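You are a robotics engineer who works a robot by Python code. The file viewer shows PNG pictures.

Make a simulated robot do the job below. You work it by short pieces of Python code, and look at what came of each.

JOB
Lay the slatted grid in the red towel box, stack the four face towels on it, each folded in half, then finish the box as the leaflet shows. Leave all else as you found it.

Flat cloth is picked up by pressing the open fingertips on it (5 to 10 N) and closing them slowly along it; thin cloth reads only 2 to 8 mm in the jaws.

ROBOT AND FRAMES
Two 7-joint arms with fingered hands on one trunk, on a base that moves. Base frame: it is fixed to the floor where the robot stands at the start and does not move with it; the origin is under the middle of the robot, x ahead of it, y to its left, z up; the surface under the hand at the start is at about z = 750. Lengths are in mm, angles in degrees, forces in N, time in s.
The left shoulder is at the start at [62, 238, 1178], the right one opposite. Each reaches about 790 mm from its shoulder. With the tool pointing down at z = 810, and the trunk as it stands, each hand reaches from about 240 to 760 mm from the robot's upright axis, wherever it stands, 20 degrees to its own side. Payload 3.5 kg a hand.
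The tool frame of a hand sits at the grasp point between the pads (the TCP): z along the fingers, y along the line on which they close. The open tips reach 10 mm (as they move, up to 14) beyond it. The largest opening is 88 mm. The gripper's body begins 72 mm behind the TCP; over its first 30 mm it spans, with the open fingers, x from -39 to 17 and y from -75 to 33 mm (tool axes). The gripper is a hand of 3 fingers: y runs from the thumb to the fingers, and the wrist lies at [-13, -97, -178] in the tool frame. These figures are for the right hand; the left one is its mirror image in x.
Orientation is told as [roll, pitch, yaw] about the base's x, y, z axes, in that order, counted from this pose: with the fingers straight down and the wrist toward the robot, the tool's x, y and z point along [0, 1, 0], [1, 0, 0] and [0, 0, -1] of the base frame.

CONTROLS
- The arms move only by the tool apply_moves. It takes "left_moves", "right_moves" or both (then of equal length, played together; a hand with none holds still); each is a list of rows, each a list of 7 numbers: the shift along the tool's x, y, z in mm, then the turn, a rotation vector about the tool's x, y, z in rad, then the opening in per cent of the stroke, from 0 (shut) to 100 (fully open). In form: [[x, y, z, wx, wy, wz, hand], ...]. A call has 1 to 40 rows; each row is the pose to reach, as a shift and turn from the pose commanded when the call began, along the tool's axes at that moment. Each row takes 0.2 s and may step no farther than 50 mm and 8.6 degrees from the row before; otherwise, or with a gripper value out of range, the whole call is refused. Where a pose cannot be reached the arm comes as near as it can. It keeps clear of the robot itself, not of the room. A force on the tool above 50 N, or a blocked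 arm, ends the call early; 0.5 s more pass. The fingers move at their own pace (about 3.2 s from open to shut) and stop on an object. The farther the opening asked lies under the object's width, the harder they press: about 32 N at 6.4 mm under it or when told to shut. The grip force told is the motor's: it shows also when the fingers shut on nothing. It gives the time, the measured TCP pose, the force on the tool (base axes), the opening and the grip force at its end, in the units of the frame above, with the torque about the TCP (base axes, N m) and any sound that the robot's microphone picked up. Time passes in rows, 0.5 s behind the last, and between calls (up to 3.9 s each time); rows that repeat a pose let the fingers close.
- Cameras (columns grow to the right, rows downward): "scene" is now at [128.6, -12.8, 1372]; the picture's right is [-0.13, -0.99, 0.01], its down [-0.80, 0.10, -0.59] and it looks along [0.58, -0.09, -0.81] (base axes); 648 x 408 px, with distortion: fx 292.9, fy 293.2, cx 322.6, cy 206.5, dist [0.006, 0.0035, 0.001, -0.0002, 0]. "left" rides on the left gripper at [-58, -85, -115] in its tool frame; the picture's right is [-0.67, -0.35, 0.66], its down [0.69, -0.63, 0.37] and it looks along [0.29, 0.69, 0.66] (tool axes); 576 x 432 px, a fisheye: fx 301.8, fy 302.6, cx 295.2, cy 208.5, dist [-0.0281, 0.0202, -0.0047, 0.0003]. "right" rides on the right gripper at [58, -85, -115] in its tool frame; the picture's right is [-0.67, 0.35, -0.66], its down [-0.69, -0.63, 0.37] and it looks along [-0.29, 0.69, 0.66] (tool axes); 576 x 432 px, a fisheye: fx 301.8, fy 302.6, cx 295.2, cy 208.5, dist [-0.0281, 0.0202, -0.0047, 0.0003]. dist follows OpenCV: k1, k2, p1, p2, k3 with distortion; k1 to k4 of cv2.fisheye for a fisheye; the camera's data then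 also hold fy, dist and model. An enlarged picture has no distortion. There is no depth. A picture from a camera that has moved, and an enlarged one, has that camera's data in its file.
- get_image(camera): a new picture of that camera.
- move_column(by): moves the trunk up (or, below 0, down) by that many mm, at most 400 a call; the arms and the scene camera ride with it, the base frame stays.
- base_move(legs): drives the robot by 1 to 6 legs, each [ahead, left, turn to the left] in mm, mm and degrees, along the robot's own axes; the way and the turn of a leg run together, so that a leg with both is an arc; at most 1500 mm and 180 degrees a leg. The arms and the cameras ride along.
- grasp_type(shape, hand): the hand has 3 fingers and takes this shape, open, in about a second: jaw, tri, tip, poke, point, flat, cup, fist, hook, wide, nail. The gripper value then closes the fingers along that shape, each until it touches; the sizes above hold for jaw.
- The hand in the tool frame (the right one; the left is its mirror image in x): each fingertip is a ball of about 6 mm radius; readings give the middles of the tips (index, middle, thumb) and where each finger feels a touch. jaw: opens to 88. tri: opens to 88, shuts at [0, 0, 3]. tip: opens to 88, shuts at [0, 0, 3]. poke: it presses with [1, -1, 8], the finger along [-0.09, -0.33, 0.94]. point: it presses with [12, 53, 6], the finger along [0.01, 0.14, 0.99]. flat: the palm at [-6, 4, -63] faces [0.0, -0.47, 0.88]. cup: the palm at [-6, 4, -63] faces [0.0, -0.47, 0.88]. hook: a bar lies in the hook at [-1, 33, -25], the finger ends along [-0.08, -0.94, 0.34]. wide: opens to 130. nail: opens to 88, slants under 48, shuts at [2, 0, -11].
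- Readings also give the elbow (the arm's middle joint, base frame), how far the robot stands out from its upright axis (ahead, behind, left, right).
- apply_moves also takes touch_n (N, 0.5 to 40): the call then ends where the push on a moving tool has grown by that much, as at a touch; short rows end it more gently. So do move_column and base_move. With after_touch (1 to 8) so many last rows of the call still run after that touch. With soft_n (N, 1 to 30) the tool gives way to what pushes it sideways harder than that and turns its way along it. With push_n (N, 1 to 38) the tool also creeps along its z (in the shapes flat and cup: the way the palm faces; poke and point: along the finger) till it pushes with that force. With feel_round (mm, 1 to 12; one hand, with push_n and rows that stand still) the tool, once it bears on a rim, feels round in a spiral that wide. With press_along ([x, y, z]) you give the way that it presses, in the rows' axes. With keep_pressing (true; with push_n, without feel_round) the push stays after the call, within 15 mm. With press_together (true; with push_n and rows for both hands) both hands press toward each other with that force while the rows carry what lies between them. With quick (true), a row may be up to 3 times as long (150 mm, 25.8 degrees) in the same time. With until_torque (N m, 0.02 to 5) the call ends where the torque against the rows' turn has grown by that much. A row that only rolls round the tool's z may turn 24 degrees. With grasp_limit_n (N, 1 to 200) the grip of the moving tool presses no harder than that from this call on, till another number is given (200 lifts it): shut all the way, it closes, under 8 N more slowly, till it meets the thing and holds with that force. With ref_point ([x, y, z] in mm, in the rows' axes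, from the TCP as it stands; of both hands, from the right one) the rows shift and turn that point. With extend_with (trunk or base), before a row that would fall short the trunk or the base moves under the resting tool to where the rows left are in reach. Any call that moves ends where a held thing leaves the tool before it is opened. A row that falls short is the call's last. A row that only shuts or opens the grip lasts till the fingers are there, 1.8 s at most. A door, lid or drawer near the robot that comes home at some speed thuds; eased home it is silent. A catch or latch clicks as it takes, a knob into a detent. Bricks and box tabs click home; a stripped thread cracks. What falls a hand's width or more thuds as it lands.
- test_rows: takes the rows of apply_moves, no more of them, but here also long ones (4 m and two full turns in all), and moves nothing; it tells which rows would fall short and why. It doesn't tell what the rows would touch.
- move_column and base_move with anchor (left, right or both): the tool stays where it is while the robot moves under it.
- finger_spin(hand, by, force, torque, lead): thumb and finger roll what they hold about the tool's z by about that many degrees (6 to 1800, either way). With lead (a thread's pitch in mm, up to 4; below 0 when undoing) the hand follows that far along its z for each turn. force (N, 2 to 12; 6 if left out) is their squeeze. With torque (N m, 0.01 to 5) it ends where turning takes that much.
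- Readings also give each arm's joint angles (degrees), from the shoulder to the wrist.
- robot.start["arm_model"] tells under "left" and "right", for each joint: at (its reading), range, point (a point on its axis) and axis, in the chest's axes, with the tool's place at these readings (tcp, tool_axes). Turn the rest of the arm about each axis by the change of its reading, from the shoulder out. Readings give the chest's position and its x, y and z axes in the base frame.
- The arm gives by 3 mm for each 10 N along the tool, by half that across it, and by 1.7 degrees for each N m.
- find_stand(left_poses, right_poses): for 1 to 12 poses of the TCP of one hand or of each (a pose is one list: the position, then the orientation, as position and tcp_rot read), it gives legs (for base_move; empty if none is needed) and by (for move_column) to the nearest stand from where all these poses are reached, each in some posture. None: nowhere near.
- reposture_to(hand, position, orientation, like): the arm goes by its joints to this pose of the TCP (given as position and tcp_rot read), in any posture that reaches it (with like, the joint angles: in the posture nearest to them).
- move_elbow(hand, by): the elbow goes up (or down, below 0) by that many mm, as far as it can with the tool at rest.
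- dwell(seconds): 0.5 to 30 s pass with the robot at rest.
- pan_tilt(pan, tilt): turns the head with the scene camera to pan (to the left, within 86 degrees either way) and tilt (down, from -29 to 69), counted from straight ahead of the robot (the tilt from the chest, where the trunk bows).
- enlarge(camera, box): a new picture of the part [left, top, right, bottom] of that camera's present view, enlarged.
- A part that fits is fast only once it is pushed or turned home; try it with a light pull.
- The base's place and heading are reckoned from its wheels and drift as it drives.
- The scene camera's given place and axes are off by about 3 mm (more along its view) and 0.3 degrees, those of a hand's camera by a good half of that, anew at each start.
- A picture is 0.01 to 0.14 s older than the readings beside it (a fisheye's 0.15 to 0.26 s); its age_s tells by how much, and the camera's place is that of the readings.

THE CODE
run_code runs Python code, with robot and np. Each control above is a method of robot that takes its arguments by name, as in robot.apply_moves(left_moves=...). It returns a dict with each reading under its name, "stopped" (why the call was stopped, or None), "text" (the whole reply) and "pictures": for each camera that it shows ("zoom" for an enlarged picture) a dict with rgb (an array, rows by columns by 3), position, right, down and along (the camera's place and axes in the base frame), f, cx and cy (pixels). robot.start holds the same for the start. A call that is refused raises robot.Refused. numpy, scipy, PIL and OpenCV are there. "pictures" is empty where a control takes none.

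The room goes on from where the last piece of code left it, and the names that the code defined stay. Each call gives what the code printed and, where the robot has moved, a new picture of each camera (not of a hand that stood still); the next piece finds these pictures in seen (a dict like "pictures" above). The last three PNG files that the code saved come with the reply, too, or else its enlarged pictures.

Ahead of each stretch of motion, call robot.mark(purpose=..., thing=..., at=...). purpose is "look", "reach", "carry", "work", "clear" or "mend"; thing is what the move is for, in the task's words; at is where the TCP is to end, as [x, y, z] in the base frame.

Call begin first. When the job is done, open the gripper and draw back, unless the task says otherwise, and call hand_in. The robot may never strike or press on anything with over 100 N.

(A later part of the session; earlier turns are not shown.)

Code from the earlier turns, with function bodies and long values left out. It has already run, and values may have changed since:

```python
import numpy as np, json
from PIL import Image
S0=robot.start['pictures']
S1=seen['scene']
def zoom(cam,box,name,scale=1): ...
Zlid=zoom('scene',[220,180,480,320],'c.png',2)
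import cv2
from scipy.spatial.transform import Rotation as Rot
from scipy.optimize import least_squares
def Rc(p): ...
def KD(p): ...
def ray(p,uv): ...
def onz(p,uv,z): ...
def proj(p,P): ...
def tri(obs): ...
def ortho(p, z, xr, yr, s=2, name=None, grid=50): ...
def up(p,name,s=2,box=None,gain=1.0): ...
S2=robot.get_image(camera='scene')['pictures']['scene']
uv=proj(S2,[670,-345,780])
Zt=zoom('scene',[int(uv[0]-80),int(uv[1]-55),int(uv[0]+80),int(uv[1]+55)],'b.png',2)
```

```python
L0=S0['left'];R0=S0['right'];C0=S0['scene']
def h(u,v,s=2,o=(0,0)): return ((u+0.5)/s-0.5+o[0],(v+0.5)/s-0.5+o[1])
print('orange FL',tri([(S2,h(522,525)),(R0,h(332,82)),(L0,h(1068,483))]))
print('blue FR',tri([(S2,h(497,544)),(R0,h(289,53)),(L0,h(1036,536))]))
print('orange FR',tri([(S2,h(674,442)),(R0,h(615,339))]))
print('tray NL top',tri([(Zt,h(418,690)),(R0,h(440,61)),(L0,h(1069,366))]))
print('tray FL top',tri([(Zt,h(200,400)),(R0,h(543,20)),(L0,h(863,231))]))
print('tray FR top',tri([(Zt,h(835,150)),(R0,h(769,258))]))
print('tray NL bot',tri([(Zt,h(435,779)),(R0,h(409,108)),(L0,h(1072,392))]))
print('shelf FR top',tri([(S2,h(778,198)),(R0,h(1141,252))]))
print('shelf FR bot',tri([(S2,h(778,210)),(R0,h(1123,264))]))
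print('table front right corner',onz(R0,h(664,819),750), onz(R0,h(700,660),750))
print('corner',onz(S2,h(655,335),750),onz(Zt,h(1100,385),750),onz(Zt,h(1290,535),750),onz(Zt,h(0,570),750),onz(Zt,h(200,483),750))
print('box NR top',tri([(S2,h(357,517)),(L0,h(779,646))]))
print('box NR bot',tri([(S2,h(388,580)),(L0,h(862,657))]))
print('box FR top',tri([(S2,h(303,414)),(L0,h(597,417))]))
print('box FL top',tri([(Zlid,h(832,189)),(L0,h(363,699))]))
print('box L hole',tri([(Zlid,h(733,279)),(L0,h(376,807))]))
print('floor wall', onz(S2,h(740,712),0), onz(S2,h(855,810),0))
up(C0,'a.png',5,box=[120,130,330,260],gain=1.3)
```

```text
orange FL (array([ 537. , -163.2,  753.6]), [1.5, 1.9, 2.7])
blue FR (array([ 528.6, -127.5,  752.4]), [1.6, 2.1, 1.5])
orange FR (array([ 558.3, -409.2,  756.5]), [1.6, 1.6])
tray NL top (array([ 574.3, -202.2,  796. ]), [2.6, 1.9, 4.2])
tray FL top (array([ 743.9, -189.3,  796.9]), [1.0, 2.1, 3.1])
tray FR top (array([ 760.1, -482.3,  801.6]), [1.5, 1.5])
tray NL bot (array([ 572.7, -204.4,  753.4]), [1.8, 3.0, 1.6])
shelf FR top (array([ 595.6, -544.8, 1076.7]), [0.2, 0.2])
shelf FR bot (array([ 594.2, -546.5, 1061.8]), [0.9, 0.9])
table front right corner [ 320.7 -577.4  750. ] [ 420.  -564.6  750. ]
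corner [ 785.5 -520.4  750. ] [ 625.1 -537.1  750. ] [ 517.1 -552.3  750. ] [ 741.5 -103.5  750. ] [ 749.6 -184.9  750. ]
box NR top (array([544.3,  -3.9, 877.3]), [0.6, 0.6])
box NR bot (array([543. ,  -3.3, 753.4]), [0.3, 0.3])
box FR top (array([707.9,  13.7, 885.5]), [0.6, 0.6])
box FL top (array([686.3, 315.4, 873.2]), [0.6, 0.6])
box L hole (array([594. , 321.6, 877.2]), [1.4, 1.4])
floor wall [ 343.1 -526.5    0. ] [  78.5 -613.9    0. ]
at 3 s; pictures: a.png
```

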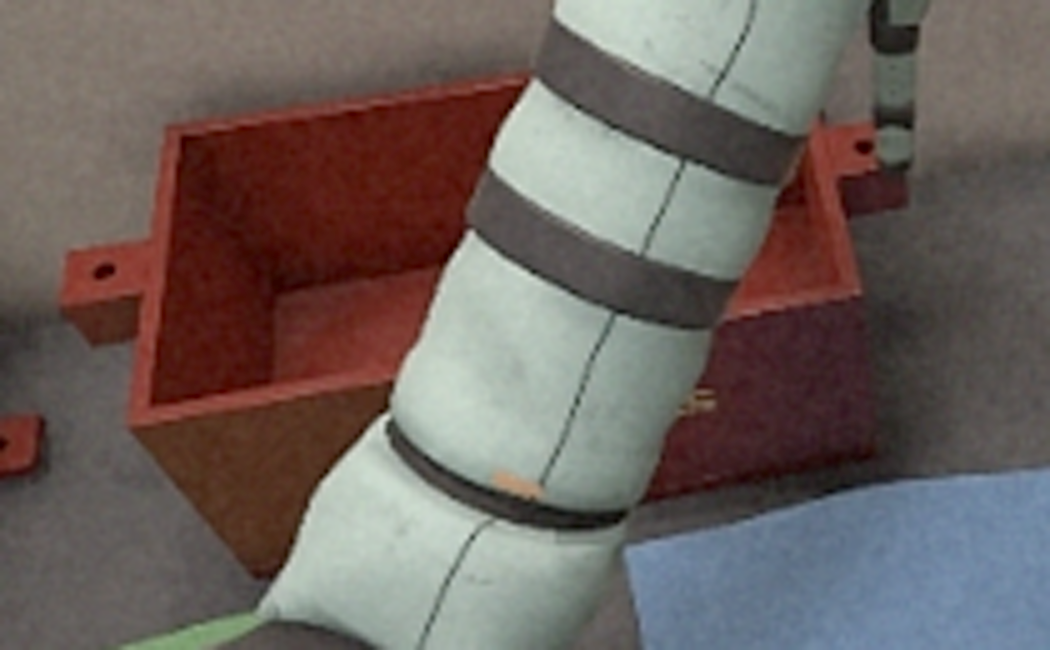

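```python
ortho(Zt,778,(560,780),(-510,-180),3.6,'a.png',grid=20)
im=np.array(Image.open('a.png')); Image.fromarray((255*(im/255.)**(1/1.6)).astype(np.uint8)).save('a.png')
Zh=zoom('scene',[355,190,500,290],'b.png',2); up(Zh,'b.png',2,gain=1.3)
Zh2=zoom('scene',[60,100,260,250],'c.png',2); up(Zh2,'c.png',2,gain=1.3)
print(robot.test_rows(right_moves=[[40,330,80,0,0,0,50]])['text'])
```

```text
every row is in reach
right fingertips at the last pose, as now bent (base frame): [[716.0, -337.0, 789.0], [717.0, -351.0, 788.0], [617.0, -342.0, 790.0]]
at 3 s; pictures: scene, a.png, b.png, c.png
```

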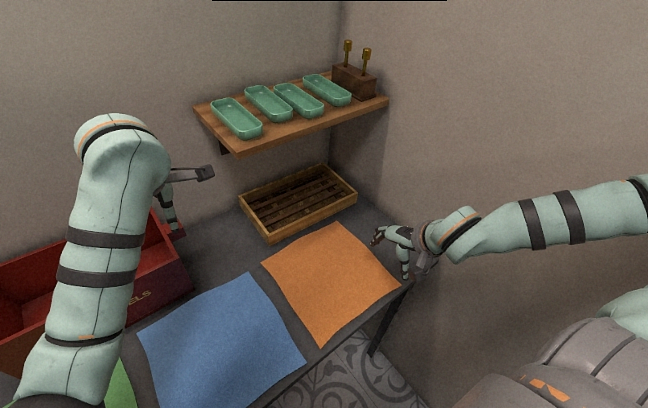

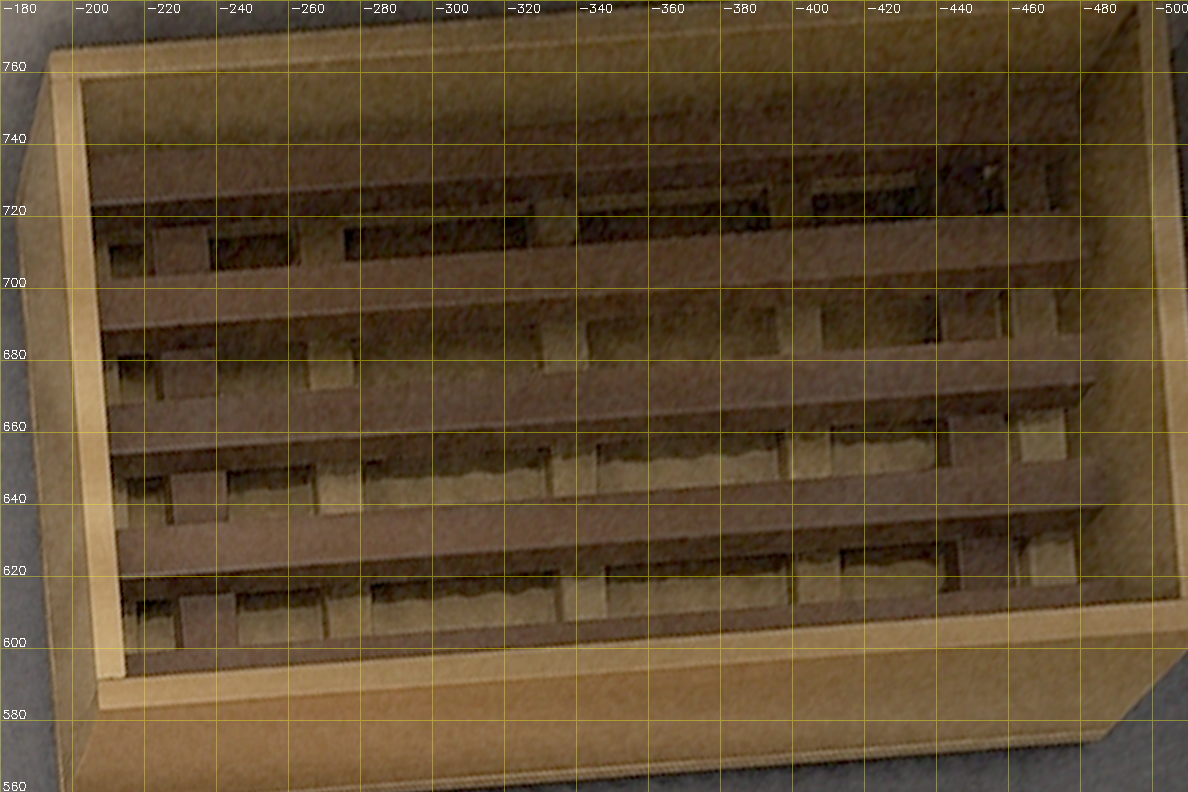

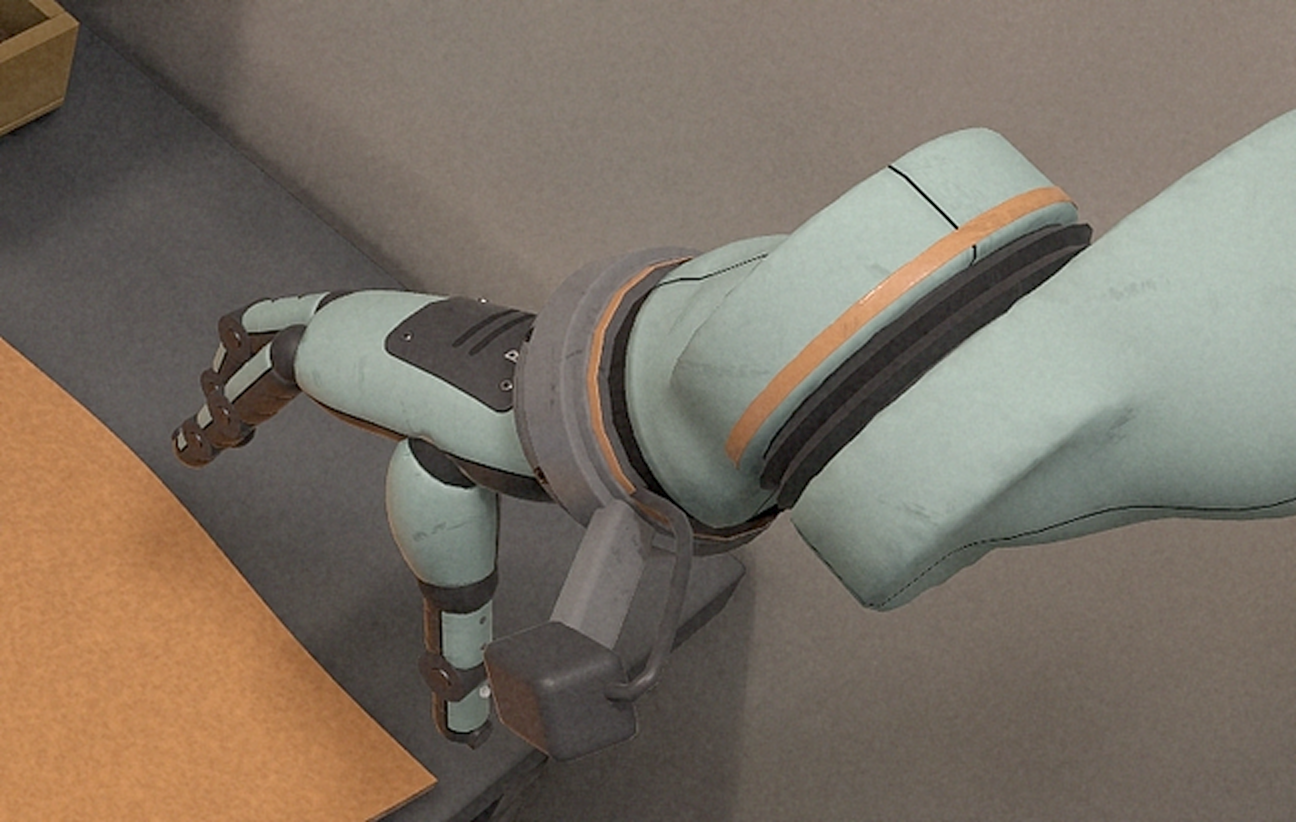

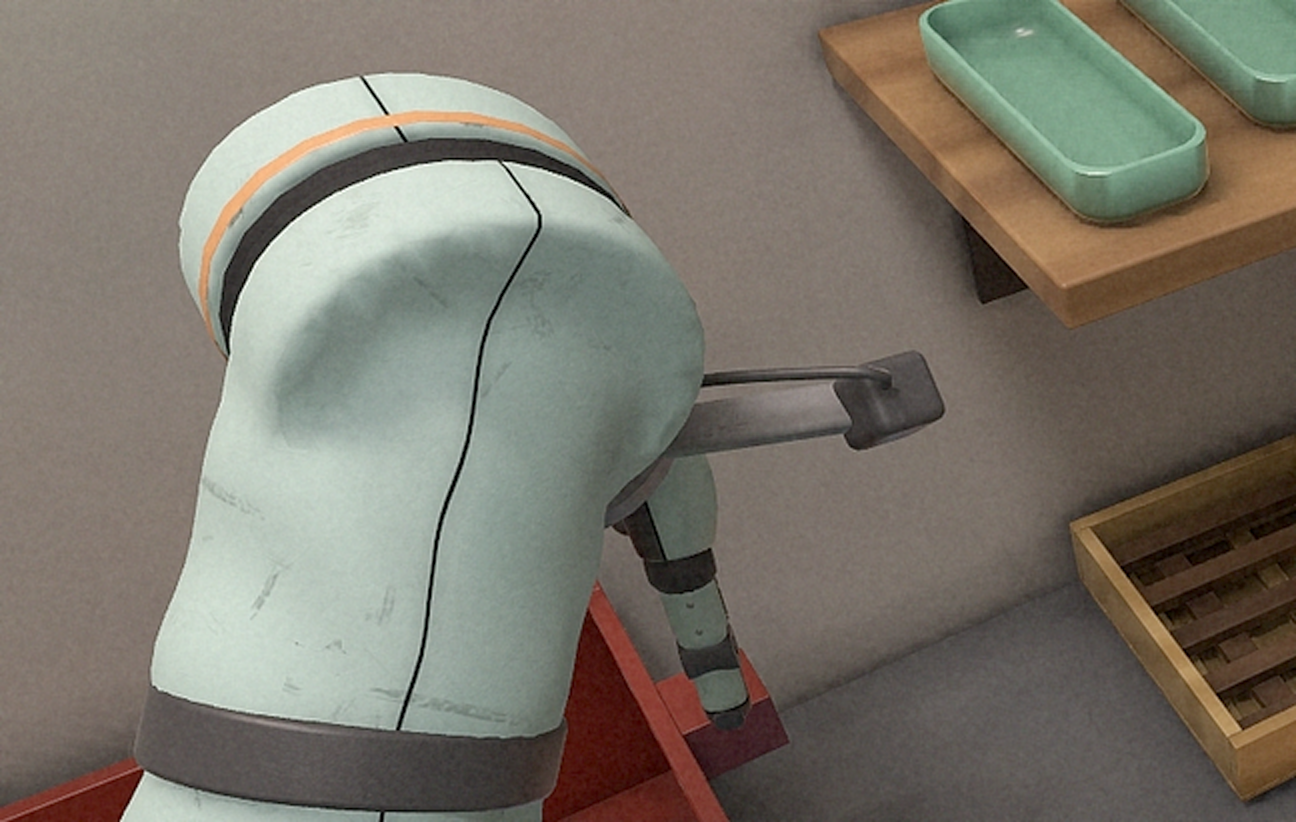

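```python
for P in [(200,-50,750),(150,-50,750),(100,-50,750),(150,-100,600),(150,-100,400),(200,-200,100),(250,-200,300)]:
    print(P,proj(R0,P),proj(L0,P))
for z in (0,100,300): print(onz(R0,(18,310),z))
AM=robot.start['arm_model']
def fk(side,q,full=False):
    m=AM[side]; T=np.eye(4); pts=[]
    for i in range(7):
        p=np.array(m['point'][i]);a=np.array(m['axis'][i]);a=a/np.linalg.norm(a)
        pts.append(T[:3,:3]@p+T[:3,3])
        R=Rot.from_rotvec(a*np.radians(q[i]-m['at'][i])).as_matrix()
        Ti=np.eye(4);Ti[:3,:3]=R;Ti[:3,3]=p-R@p
        T=T@Ti
    P=T[:3,:3]@np.array(m['tcp'])+T[:3,3]; R=T[:3,:3]@np.array(m['tool_axes']).T
    return (P,R,np.array(pts)) if full else (P,R)
B0=np.array([[0,1,0],[1,0,0],[0,0,-1.]]).T
def Rrpy(r,p,y): return Rot.from_euler('xyz',[r,p,y],degrees=True).as_matrix()@B0
def rpy(R): return Rot.from_matrix(R@B0.T).as_euler('xyz',degrees=True)
st=robot.start
CH=np.array(st['chest axes']).T; CP=np.array(st['chest position'])
for s in('left','right'):
    P,R,pts=fk(s,st[s+'_joint angles'],True)
    print(CP+CH@P,rpy(CH@R)); print(pts@CH.T+CP)
print(robot.find_stand(right_poses=[[685,-340,780,0,0,4],[630,157,780,0,0,6]]))
```

```text
(200, -50, 750) [-135.8  124.7] [594.2 520.6]
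(150, -50, 750) [-170.8  161.5] [604.9 544.3]
(100, -50, 750) [-200.2  200.7] [613.6 565.4]
(150, -100, 600) [-94.1 254.5] [617.5 472.3]
(150, -100, 400) [-44.7 283.4] [594.5 436.2]
(200, -200, 100) [ 28.7 315.3] [592.4 371.5]
(250, -200, 300) [ 29.5 292.2] [600.4 365.7]
[ 180.9 -150.9    0. ]
[ 188.4 -168.6  100. ]
[ 203.3 -204.1  300. ]
[ 554.6  -21.3 1000.5] [-0.  -0.   0.1]
[[  43.5  173.  1170.3]
 [  61.6  237.5 1177.6]
 [ 125.6  213.5 1118.6]
 [ 289.   143.1 1002. ]
 [ 356.3   89.9 1044.7]
 [ 457.6   -8.7 1178.3]
 [ 490.8   -8.6 1134.4]]
[ 336.7 -380.6  871.1] [-0.  -0.1  0.1]
[[  43.6 -173.  1170.3]
 [  37.3 -240.1 1172. ]
 [  36.6 -328.4 1190.9]
 [  57.9 -538.4 1217.8]
 [ 126.8 -507.5 1158.7]
 [ 239.3 -393.3 1048.7]
 [ 272.6 -393.3 1004.8]]
{'stopped': None, 'text': 'legs: [[75.0, 75.0, 0.0]]\nby: -200.0', 'legs': [[75.0, 75.0, 0.0]], 'by': -200.0, 'pictures': {}}
at 3 s; pictures: scene
```

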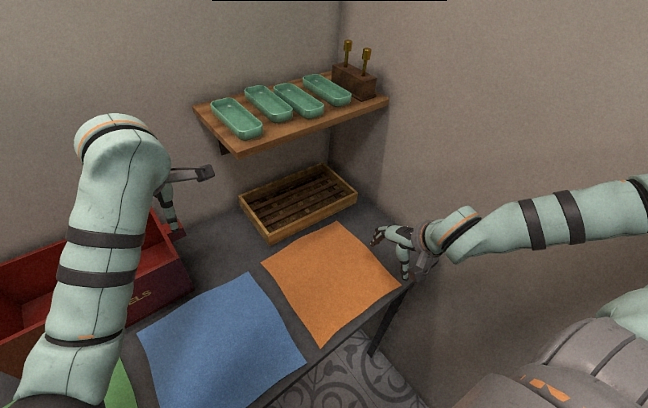

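```python
LAST=dict(robot.start)
def upd(r):
    for k,v in r.items():
        if k not in('pictures',): LAST[k]=v
    return r
def pose(side): return np.array(LAST[side+'_position'],float),Rrpy(*LAST[side+'_tcp_rot'])
GRIP={'left':100.,'right':100.}
def show(r,sides=('left','right'),more=False):
    print('t',r.get('time_s'),'stopped:',r.get('stopped'))
    for s in sides:
        print(' ',s,r[s+'_position'],r[s+'_tcp_rot'],'F',r[s+'_wrist_force'],'M',r[s+'_moment'],'open',r[s+'_opening'],'gf',r[s+'_grasp_force'],'elb',r[s+'_elbow'])
        if more: print('    q',r[s+'_joint angles'],'tips',r[s+'_fingertips'])
    known=('time_s','left_','right_','trunk travel','robot x','stands out','chest ','head pan')
    for l in r['text'].split('\n'):
        if not l.startswith(known) or 'touch' in l.split(':')[0]: print('  >',l)
def dense(p0,R0,g0,wps,blend):
    # wps: (pos,R,grip) ; None keeps the value; returns dense samples
    P=[np.array(p0,float)];Rs=[R0];G=[g0]
    for w in wps:
        P.append(P[-1] if w[0] is None else np.array(w[0],float)); Rs.append(Rs[-1] if len(w)<2 or w[1] is None else w[1]); G.append(G[-1] if len(w)<3 or w[2] is None else w[2])
    rv=[Rot.from_matrix(R0.T@R).as_rotvec() for R in Rs]
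    V=np.array([np.r_[p,r,g] for p,r,g in zip(P,rv,G)])
    def dist(a,b): return max(np.linalg.norm(a[:3]-b[:3]),np.linalg.norm(a[3:6]-b[3:6])*330,1e-6)
    out=[V[0]];n=len(V)
    bl=blend if np.ndim(blend) else [blend]*n
    cur=V[0]
    for i in range(1,n):
        if i<n-1:
            d0=dist(V[i-1],V[i]);d1=dist(V[i],V[i+1]);b=bl[i-1]
            a=V[i]+(V[i-1]-V[i])*min(b/d0,0.5 if i>1 else 0.9);c=V[i]+(V[i+1]-V[i])*min(b/d1,0.5 if i<n-2 else 0.9)
            for t in np.linspace(0,1,30)[1:]: out.append(cur+(a-cur)*t)
            for t in np.linspace(0,1,20)[1:]: out.append((1-t)**2*a+2*t*(1-t)*V[i]+t*t*c)
            cur=c
        else:
            for t in np.linspace(0,1,30)[1:]: out.append(cur+(V[i]-cur)*t)
    out=np.array(out); s=np.r_[0,np.cumsum([dist(out[i],out[i+1]) for i in range(len(out)-1)])]
    return out,s
def prof(n,ramp=2,ramp_end=None):
    ramp_end=ramp if ramp_end is None else ramp_end
    w=np.array([min(1,(i+1)/(ramp+1),(n-i)/(ramp_end+1)) for i in range(n)])
    return np.cumsum(w)/w.sum(),w.sum()
CMD={}
def mkrows(left=None,right=None,v=42,blend=50,nmin=1,ramp=2,ramp_end=None,hold=0,usecmd=False):
    D={}
    for s,w in(('left',left),('right',right)):
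        if w is not None:
            p0,R0=CMD[s] if usecmd else pose(s); D[s]=(p0,R0)+dense(p0,R0,GRIP[s],w,blend)
    L=max(d[3][-1] for d in D.values()); n=nmin
    while prof(n,ramp,ramp_end)[1]*v<L: n+=1
    f=prof(n,ramp,ramp_end)[0]; rows={};ends={}
    for s,(p0,R0,out,ss) in D.items():
        X=np.array([np.interp(f*ss[-1],ss,out[:,k]) for k in range(7)]).T
        ends[s]=(X[-1,:3].copy(),R0@Rot.from_rotvec(X[-1,3:6]).as_matrix())
        X[:,:3]=(X[:,:3]-p0)@R0; X[:,6]=np.clip(X[:,6],0,100)
        X=np.vstack([X]+[X[-1:]]*hold)
        rows[s+'_moves']=np.round(X,4).tolist()
    return rows,ends
def go(left=None,right=None,v=42,blend=50,nmin=1,ramp=2,ramp_end=None,hold=0,test=False,quiet=False,more=False,usecmd=False,**kw):
    rows,ends=mkrows(left,right,v,blend,nmin,ramp,ramp_end,hold,usecmd)
    if test:
        print(len(list(rows.values())[0]),'rows:',robot.test_rows(**rows)['text']); return
    r=upd(robot.apply_moves(**rows,**kw))
    for k,x in rows.items(): GRIP[k[:-6]]=x[-1][6]
    CMD.update(ends)
    if not quiet: show(r,[k[:-6] for k in rows],more)
    return r
def pic(cam): return robot.get_image(camera=cam)['pictures'][cam]
def W(u,v,z,th=6.0,o=(0,0)):
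    c,s=np.cos(np.radians(th)),np.sin(np.radians(th)); return np.array([o[0]+u*c-v*s,o[1]+u*s+v*c,z])
def UV(P,th=6.0):
    c,s=np.cos(np.radians(th)),np.sin(np.radians(th)); P=np.array(P,float); return np.stack([P[...,0]*c+P[...,1]*s,-P[...,0]*s+P[...,1]*c,P[...,2]],-1)
for nm,uv in (('FL top',(1062,288)),('BL top',(820,35))): print(nm,UV(onz(Zh2,h(*uv),1077)))
print(UV(onz(Zh2,h(1072,329),1059)),UV(onz(S2,h(778,198),1077)))
print('tray', [onz(Zt,h(*q),796) for q in [(418,690),(200,400),(835,150),(1096,377)]])
print('box', [onz(C0,h(*q,5,(120,130)),878) for q in [(129,417),(166,127),(861,293),(105,271),(864,147)]], onz(C0,h(253,579,5,(120,130)),750),onz(C0,h(877,454,5,(120,130)),750))
print('box', [onz(Zlid,h(*q),878) for q in [(688,407),(832,189),(733,279)]], onz(Zlid,h(686,575),750))
print('box', [onz(L0,h(*q),878) for q in [(363,699),(597,417),(779,646),(376,807),(698,484)]])
ortho(L0,778,(560,780),(-510,-180),3,'a.png',grid=20)
ortho(R0,778,(560,780),(-510,-180),3,'b.png',grid=20)
```

```text
FL top [ 531.7 -214.2 1077. ]
BL top [ 728.  -211.7 1077. ]
[ 533.9 -215.9 1059. ] [ 535.  -603.3 1077. ]
tray [array([ 577. , -203.9,  796. ]), array([ 745.8, -190.4,  796. ]), array([ 767.1, -488.4,  796. ]), array([ 593.1, -503. ,  796. ])]
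box [array([513.5, 293.8, 878. ]), array([684.4, 313.7, 878. ]), array([543.6,  -5.3, 878. ]), array([595.2, 321.3, 878. ]), array([633. , -12.8, 878. ])] [509.2 294.7 750. ] [544.2  -4.3 750. ]
box [array([506.9, 293.3, 878. ]), array([680.2, 312.7, 878. ]), array([591.4, 320.4, 878. ])] [505.6 292.8 750. ]
box [array([682.7, 308.2, 878. ]), array([716.5,  17.2, 878. ]), array([544.4,  -3.6, 878. ]), array([595. , 322.2, 878. ]), array([633.8, -11.7, 878. ])]
at 3 s; pictures: a.png, b.png
```

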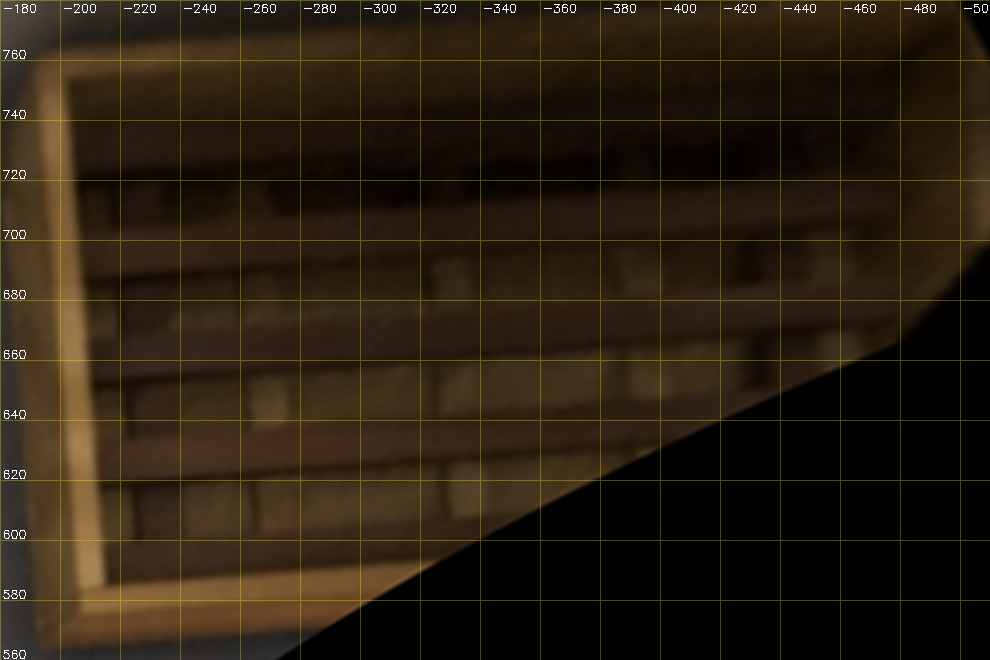

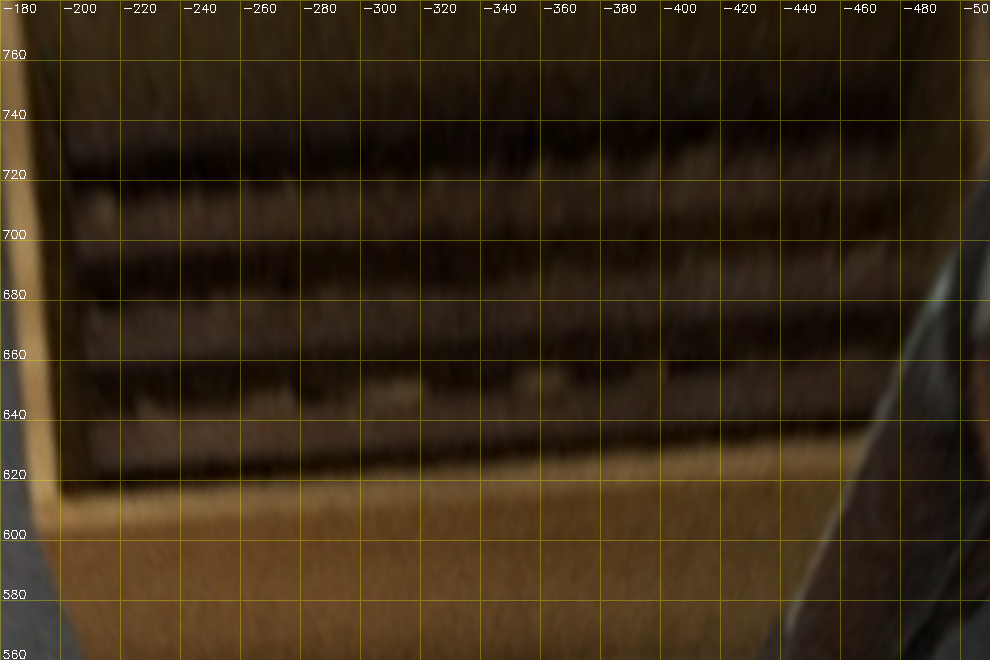

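```python
def chest_for(bx,by,bh,dz=0):
    Rz=Rot.from_euler('z',bh+0.2,degrees=True).as_matrix()
    return Rz@(CP-np.array([-2.4,-0.6,0]))+np.array([bx,by,dz]),Rz@CH
def ik(side,P,R,q0,chest=None,wq=0.02,elb=None):
    cp,ch=chest if chest else (np.array(LAST['chest position']),np.array(LAST['chest axes']).T)
    Pl=ch.T@(np.array(P)-cp);Rl=ch.T@R;rg=np.array(AM[side]['range']);q0=np.clip(np.array(q0,float),rg[:,0]+1.01,rg[:,1]-1.01)
    def f(q):
        p,r,pts=fk(side,q,True)
        return np.r_[p-Pl,Rot.from_matrix(r.T@Rl).as_rotvec()*300,(q-q0)*wq]
    s=least_squares(f,q0,bounds=(rg[:,0]+1,rg[:,1]-1))
    p,r,pts=fk(side,s.x,True)
    return s.x,np.linalg.norm(s.fun[:6]),pts@ch.T+cp
for (bu,bv,dz) in [(40,90,0),(40,90,-80),(70,90,0),(70,60,-50)]:
    b=W(bu,bv,0);ch=chest_for(b[0],b[1],6.4,dz);q=LAST['right_joint angles']
    print(bu,bv,dz)
    for P,y in [([500,-350,850],4),([684,-343,780],4),([560,-200,900],4),([631,157,920],6.6),([631,157,778],6.6)]:
        q,e,pts=ik('right',P,Rrpy(0,0,y),q,ch);print('  ',P,q,round(e,1),'elb',pts[3])
```

```text
40 90 0
   [500, -350, 850] [  0.8  93.7 -25.  104.7  67.9 -30.2  45.3] 0.0 elb [ 166.3 -435.2 1174.9]
   [684, -343, 780] [ 42.4  52.5 -30.4  44.4  83.4 -46.1   0.7] 0.0 elb [ 315.5 -319.9 1037.8]
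   [560, -200, 900] [ 24.3  68.9 -22.  112.7  67.7 -77.3  65.2] 0.0 elb [ 236.  -393.8 1068.2]
   [631, 157, 920] [  65.1   15.   -42.5   75.6   52.7 -101.2   84.7] 0.0 elb [ 387.7 -105.  1036.7]
   [631, 157, 778] [ 59.3  10.6 -53.5  58.1  37.7 -74.   80.1] 0.0 elb [ 363.5  -91.8 1001.5]
40 90 -80
   [500, -350, 850] [-14.  115.3 -13.2 109.2  82.8 -19.1  43. ] 0.1 elb [ 179.  -409.7 1201.6]
   [684, -343, 780] [ 43.4  63.  -33.1  58.9  86.2 -54.4  14.3] 0.0 elb [ 303.8 -354.4  998.3]
   [560, -200, 900] [ 38.1  84.1 -30.9 116.5  81.2 -75.7  70.3] 0.0 elb [ 247.8 -408.4 1077.3]
   [631, 157, 920] [  79.5   24.2  -52.9   78.9   72.1 -104.6   94.3] 0.0 elb [ 419.4 -122.4 1038. ]
   [631, 157, 778] [ 69.5  19.9 -62.1  70.6  54.9 -84.4  90.4] 0.0 elb [ 398.5 -118.1  976.3]
70 90 0
   [500, -350, 850] [ -6.5 100.9 -25.4 109.5  55.7 -21.9  57.8] 0.0 elb [ 190.8 -430.3 1210.3]
   [684, -343, 780] [ 35.7  59.1 -33.4  57.3  82.1 -43.8   9.4] 0.0 elb [ 314.1 -348.6 1042.9]
   [560, -200, 900] [ 20.   75.1 -22.6 119.1  66.3 -73.7  69.9] 0.0 elb [ 247.  -406.9 1092. ]
   [631, 157, 920] [  62.6   17.1  -44.6   84.5   55.5 -107.4   91.5] 0.0 elb [ 413.3 -116.7 1027.1]
   [631, 157, 778] [ 56.3  14.  -56.3  68.6  38.7 -80.3  86.9] 0.0 elb [ 388.3 -110.5  991. ]
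70 60 -50
   [500, -350, 850] [-19.9 116.6 -13.5 117.5  43.7 -18.4  82.1] 0.0 elb [ 215.  -434.2 1234.1]
   [684, -343, 780] [ 35.5  65.  -33.6  71.5  77.7 -50.7  25.7] 0.0 elb [ 309.  -396.8 1016.5]
   [560, -200, 900] [ 32.6  81.2 -30.1 124.5  73.8 -79.1  79.5] 0.0 elb [ 275.1 -435.6 1085.4]
   [631, 157, 920] [  74.8   18.8  -52.1   82.2   67.4 -109.2   99.9] 0.0 elb [ 442.2 -131.1 1036.1]
   [631, 157, 778] [ 66.   15.1 -63.1  71.1  49.8 -86.3  95.2] 0.0 elb [ 417.9 -127.2  982.8]
at 3 s; pictures: none, as the robot has not moved
```

```python
robot.mark(purpose='reach',thing='slatted grid',at=[684,-343,780])
r=upd(robot.base_move(legs=[[38,92,6.6]]));show(r);print(r['robot x, y, heading'],r['stands out'])
r=upd(robot.pan_tilt(pan=-15,tilt=47))
print(r['chest position'],r['chest axes'])
go(right=[([520,-345,860],Rrpy(0,0,4),65),([660,-345,835],)],left=[(W(470,230,990),Rrpy(0,0,4)),(W(384,319,900),Rrpy(0,0,6),60)],test=True)
```

```text
t 4.9 stopped: None
  left [589.1, 138.9, 997.6] [0.0, 0.2, 6.8] F [0.3, 0.4, -0.8] M [0.02, 0.09, -0.12] open 87.6 gf 0.1 elb [303.0, 270.0, 1002.0]
  right [414.3, -244.3, 869.1] [-0.1, 0.2, 6.9] F [-0.1, -1.3, -1.4] M [0.13, -0.13, 0.18] open 87.6 gf 0.1 elb [154.0, -434.0, 1219.0]
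[35.8, 90.4, 6.8] [620.0, 260.0, 320.0, 610.0]
[39.2, 91.5, 1173.6] [[0.9865, 0.1172, -0.1141], [-0.1178, 0.993, 0.0018], [0.1136, 0.0117, 0.9935]]
11 rows: left hand would fall short: row 9, 10, 11 (row 9: joint 4 at its end (1 is at the shoulder); short by 16.0 mm and 0.0 degrees; another posture of the arm reaches the last pose; with extend_with the robot looks for a place from which the rows are in reach)
left fingertips at the last pose, as now bent (base frame): [[396.0, 359.0, 899.0], [396.0, 373.0, 898.0], [297.0, 354.0, 900.0]]
right fingertips at the last pose, as now bent (base frame): [[707.0, -335.0, 835.0], [709.0, -349.0, 834.0], [609.0, -347.0, 836.0]]
at 6 s; pictures: scene, right, left
```

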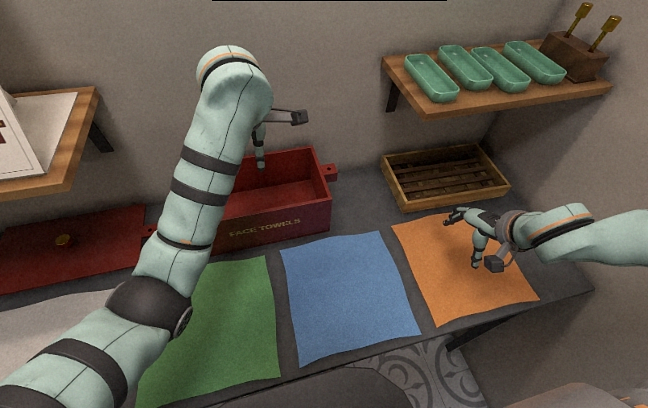

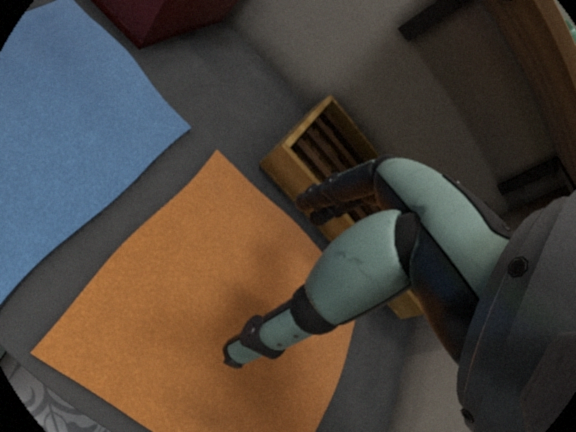

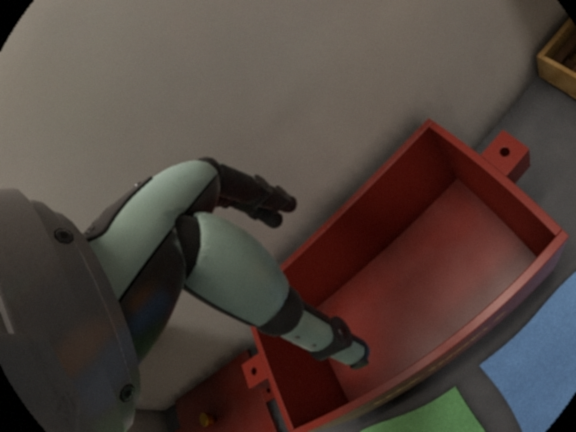

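```python
L1=pic('left');C1=pic('scene');R1=pic('right')
ortho(L1,878,(490,740),(-60,360),3,'a.png',grid=20)
uv=proj(C1,[670,-345,780]);Zt1=zoom('scene',[int(uv[0]-80),int(uv[1]-55),int(uv[0]+80),int(uv[1]+55)],'b.png',2)
ortho(Zt1,781,(560,780),(-510,-180),3.6,'b.png',grid=20)
im=np.array(Image.open('b.png')); Image.fromarray((255*(im/255.)**(1/1.6)).astype(np.uint8)).save('b.png')
ortho(L1,757,(490,740),(-60,360),3,'c.png',grid=20)
q=LAST['left_joint angles']
for P in [W(550,160,995),W(470,230,990),W(440,280,920),W(410,319,840),W(384,319,770)]:
    q,e,pts=ik('left',P,Rrpy(0,0,6),q);print('  ',P,q,round(e,1),'elb',pts[3])
go(left=[(W(480,250,980),Rrpy(0,0,6)),(W(410,319,840),Rrpy(0,0,6),60)],test=True)
```

```text
[530.3 216.6 995. ] [  45.8   -8.1   -8.5  108.9   44.4 -144.7   73.2] 0.0 elb [260.1 282.5 952.1]
   [443.4 277.9 990. ] [  32.9  -17.6   -0.8  131.8   47.6 -161.4   65.1] 0.0 elb [201.6 245.7 921.8]
   [408.3 324.5 920. ] [  15.7   -2.5   -3.6  137.3   47.6 -140.2   57.1] 0.0 elb [126.6 325.4 877.3]
   [374.4 360.1 840. ] [  -1.3    9.8   -5.4  135.3   39.  -109.2   45. ] 0.0 elb [ 30.1 383.9 872. ]
   [348.6 357.4 770. ] [-11.1  14.3 -11.2 129.   27.2 -86.5  39.9] 0.0 elb [-26.6 397.3 883.3]
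12 rows: every row is in reach
left fingertips at the last pose, as now bent (base frame): [[422.0, 362.0, 839.0], [422.0, 376.0, 838.0], [323.0, 356.0, 840.0]]
at 6 s; pictures: scene, a.png, b.png, c.png
```

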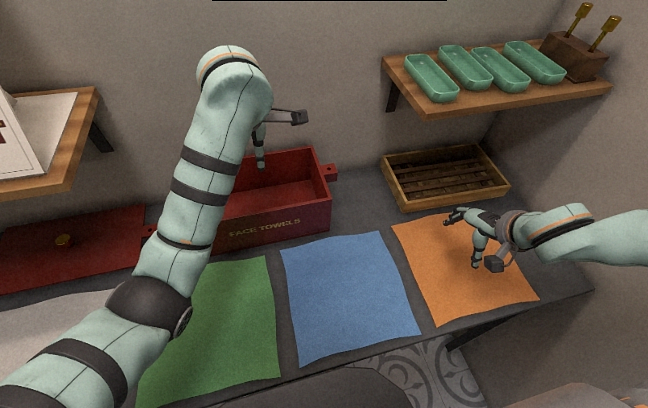

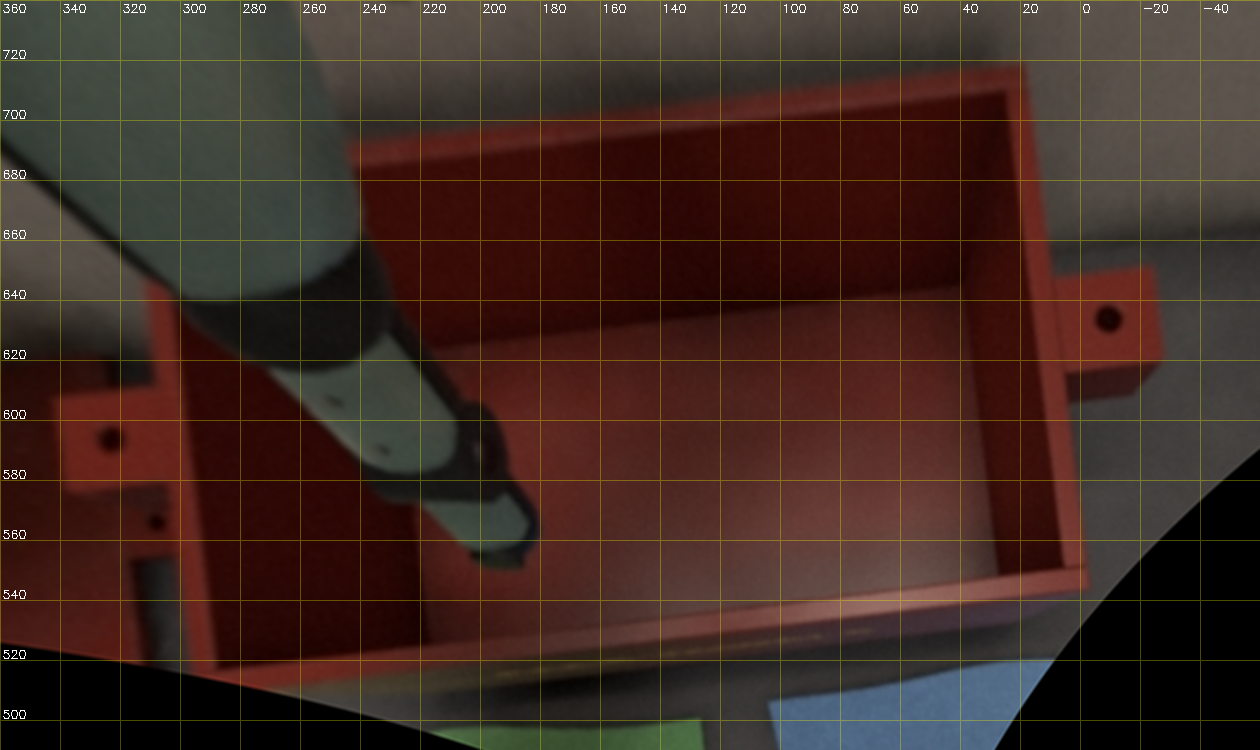

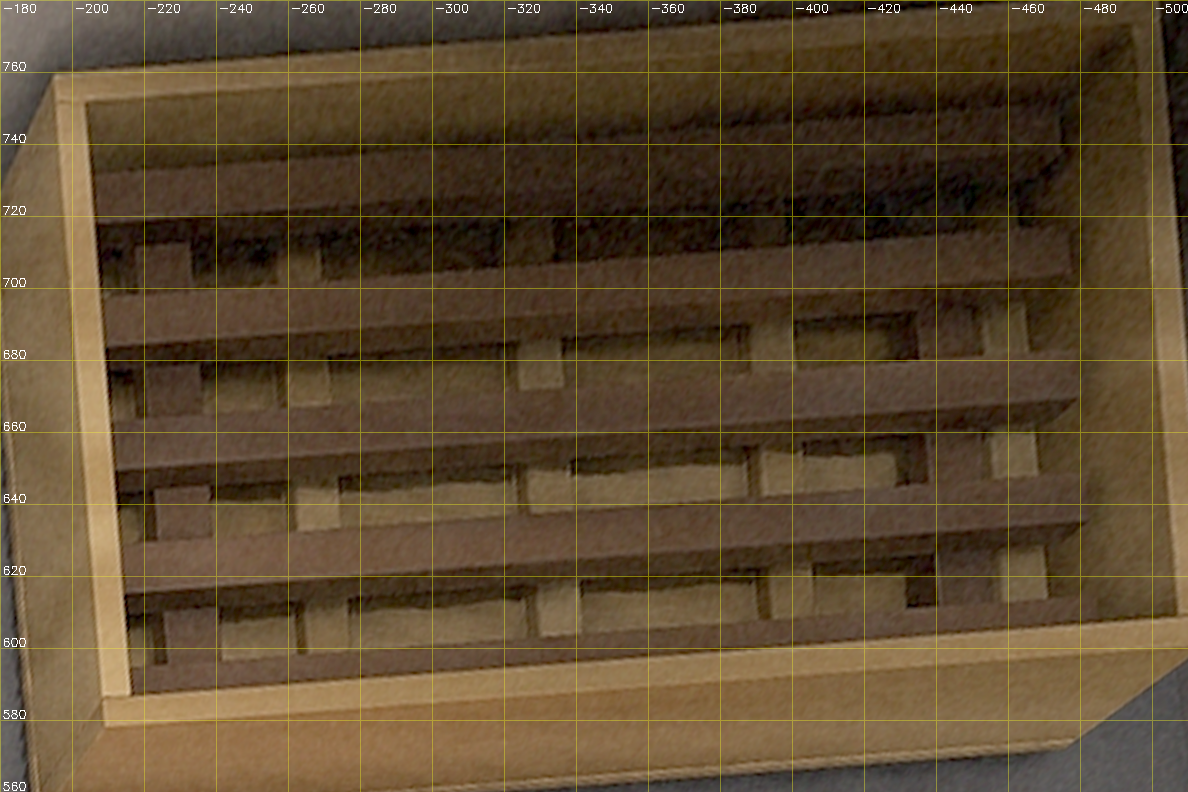

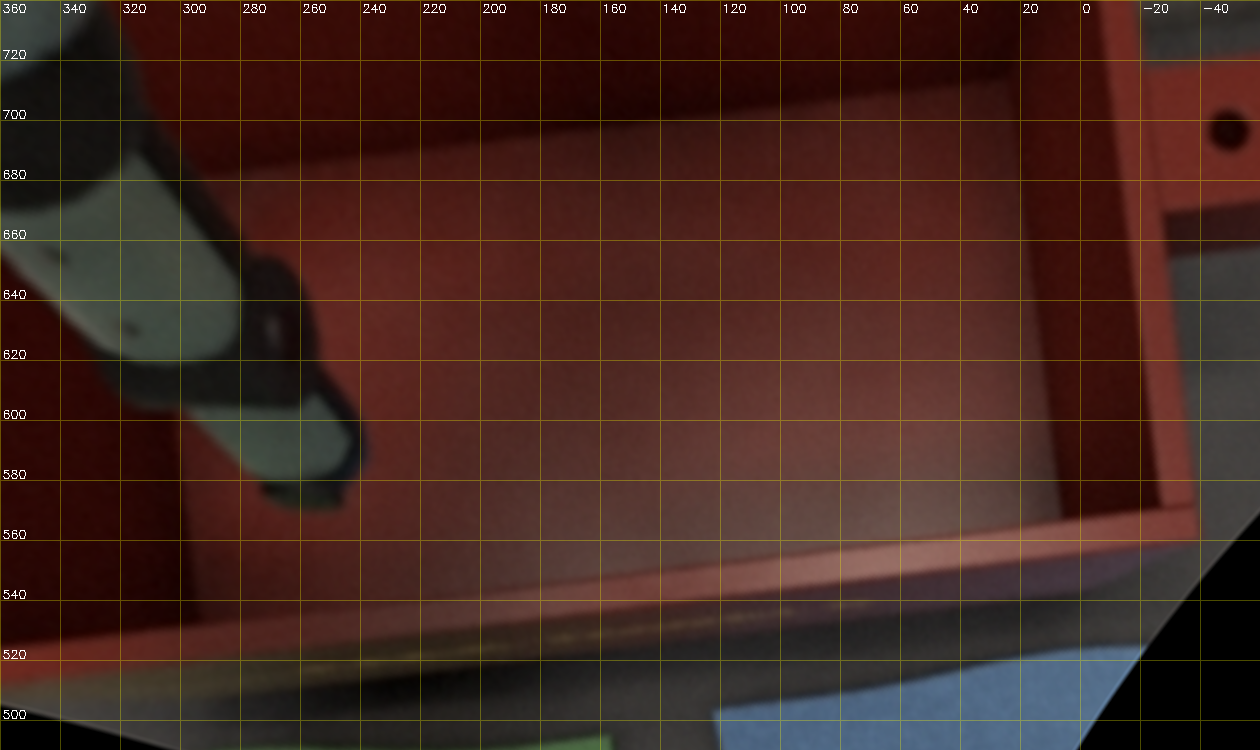

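```python
BOXC=np.array([613.6,157.0]);BOXY=6.9
robot.mark(purpose='reach',thing='slatted grid',at=[683,-341,779])
r=go(right=[([520,-335,825],Rrpy(0,0,4),75),([650,-343,816],None,64)],left=[(W(480,250,980),Rrpy(0,0,6)),(W(410,319,840),Rrpy(0,0,6),70)],v=40,more=True,hold=1)
R2=pic('right');up(R2,'a.png',2,gain=1.5)
ortho(R2,781,(560,780),(-510,-180),3.6,'b.png',grid=20)
im=np.array(Image.open('b.png')); Image.fromarray((255*(im/255.)**(1/1.6)).astype(np.uint8)).save('b.png')
```

```text
t 9.9 stopped: None
  left [372.5, 361.6, 841.1] [0.1, 0.0, 6.2] F [2.2, -0.4, -0.1] M [0.33, 0.2, -0.09] open 62.6 gf 0.1 elb [62.0, 547.0, 953.0]
    q [7.4, 46.2, -25.0, 136.9, 46.3, -100.4, 79.4] tips [[-4.9, 35.8, 4.0], [8.4, 37.4, 3.4], [0.0, -38.2, 3.4]]
  right [648.6, -341.9, 818.3] [0.1, 0.0, 4.2] F [-0.6, 0.7, -1.9] M [-0.1, -0.04, 0.14] open 55.2 gf 0.1 elb [276.0, -378.0, 1081.0]
    q [37.0, 68.3, -40.6, 68.0, 84.2, -43.7, 19.3] tips [[4.5, 33.9, 2.5], [-9.1, 34.5, 3.0], [0.0, -35.1, 2.0]]
  > left joints allow a turn about the tool's z of: [300.0, -70.0]
  > right joints allow a turn about the tool's z of: [110.0, -50.0]
at 10 s; pictures: scene, right, left, a.png, b.png
```

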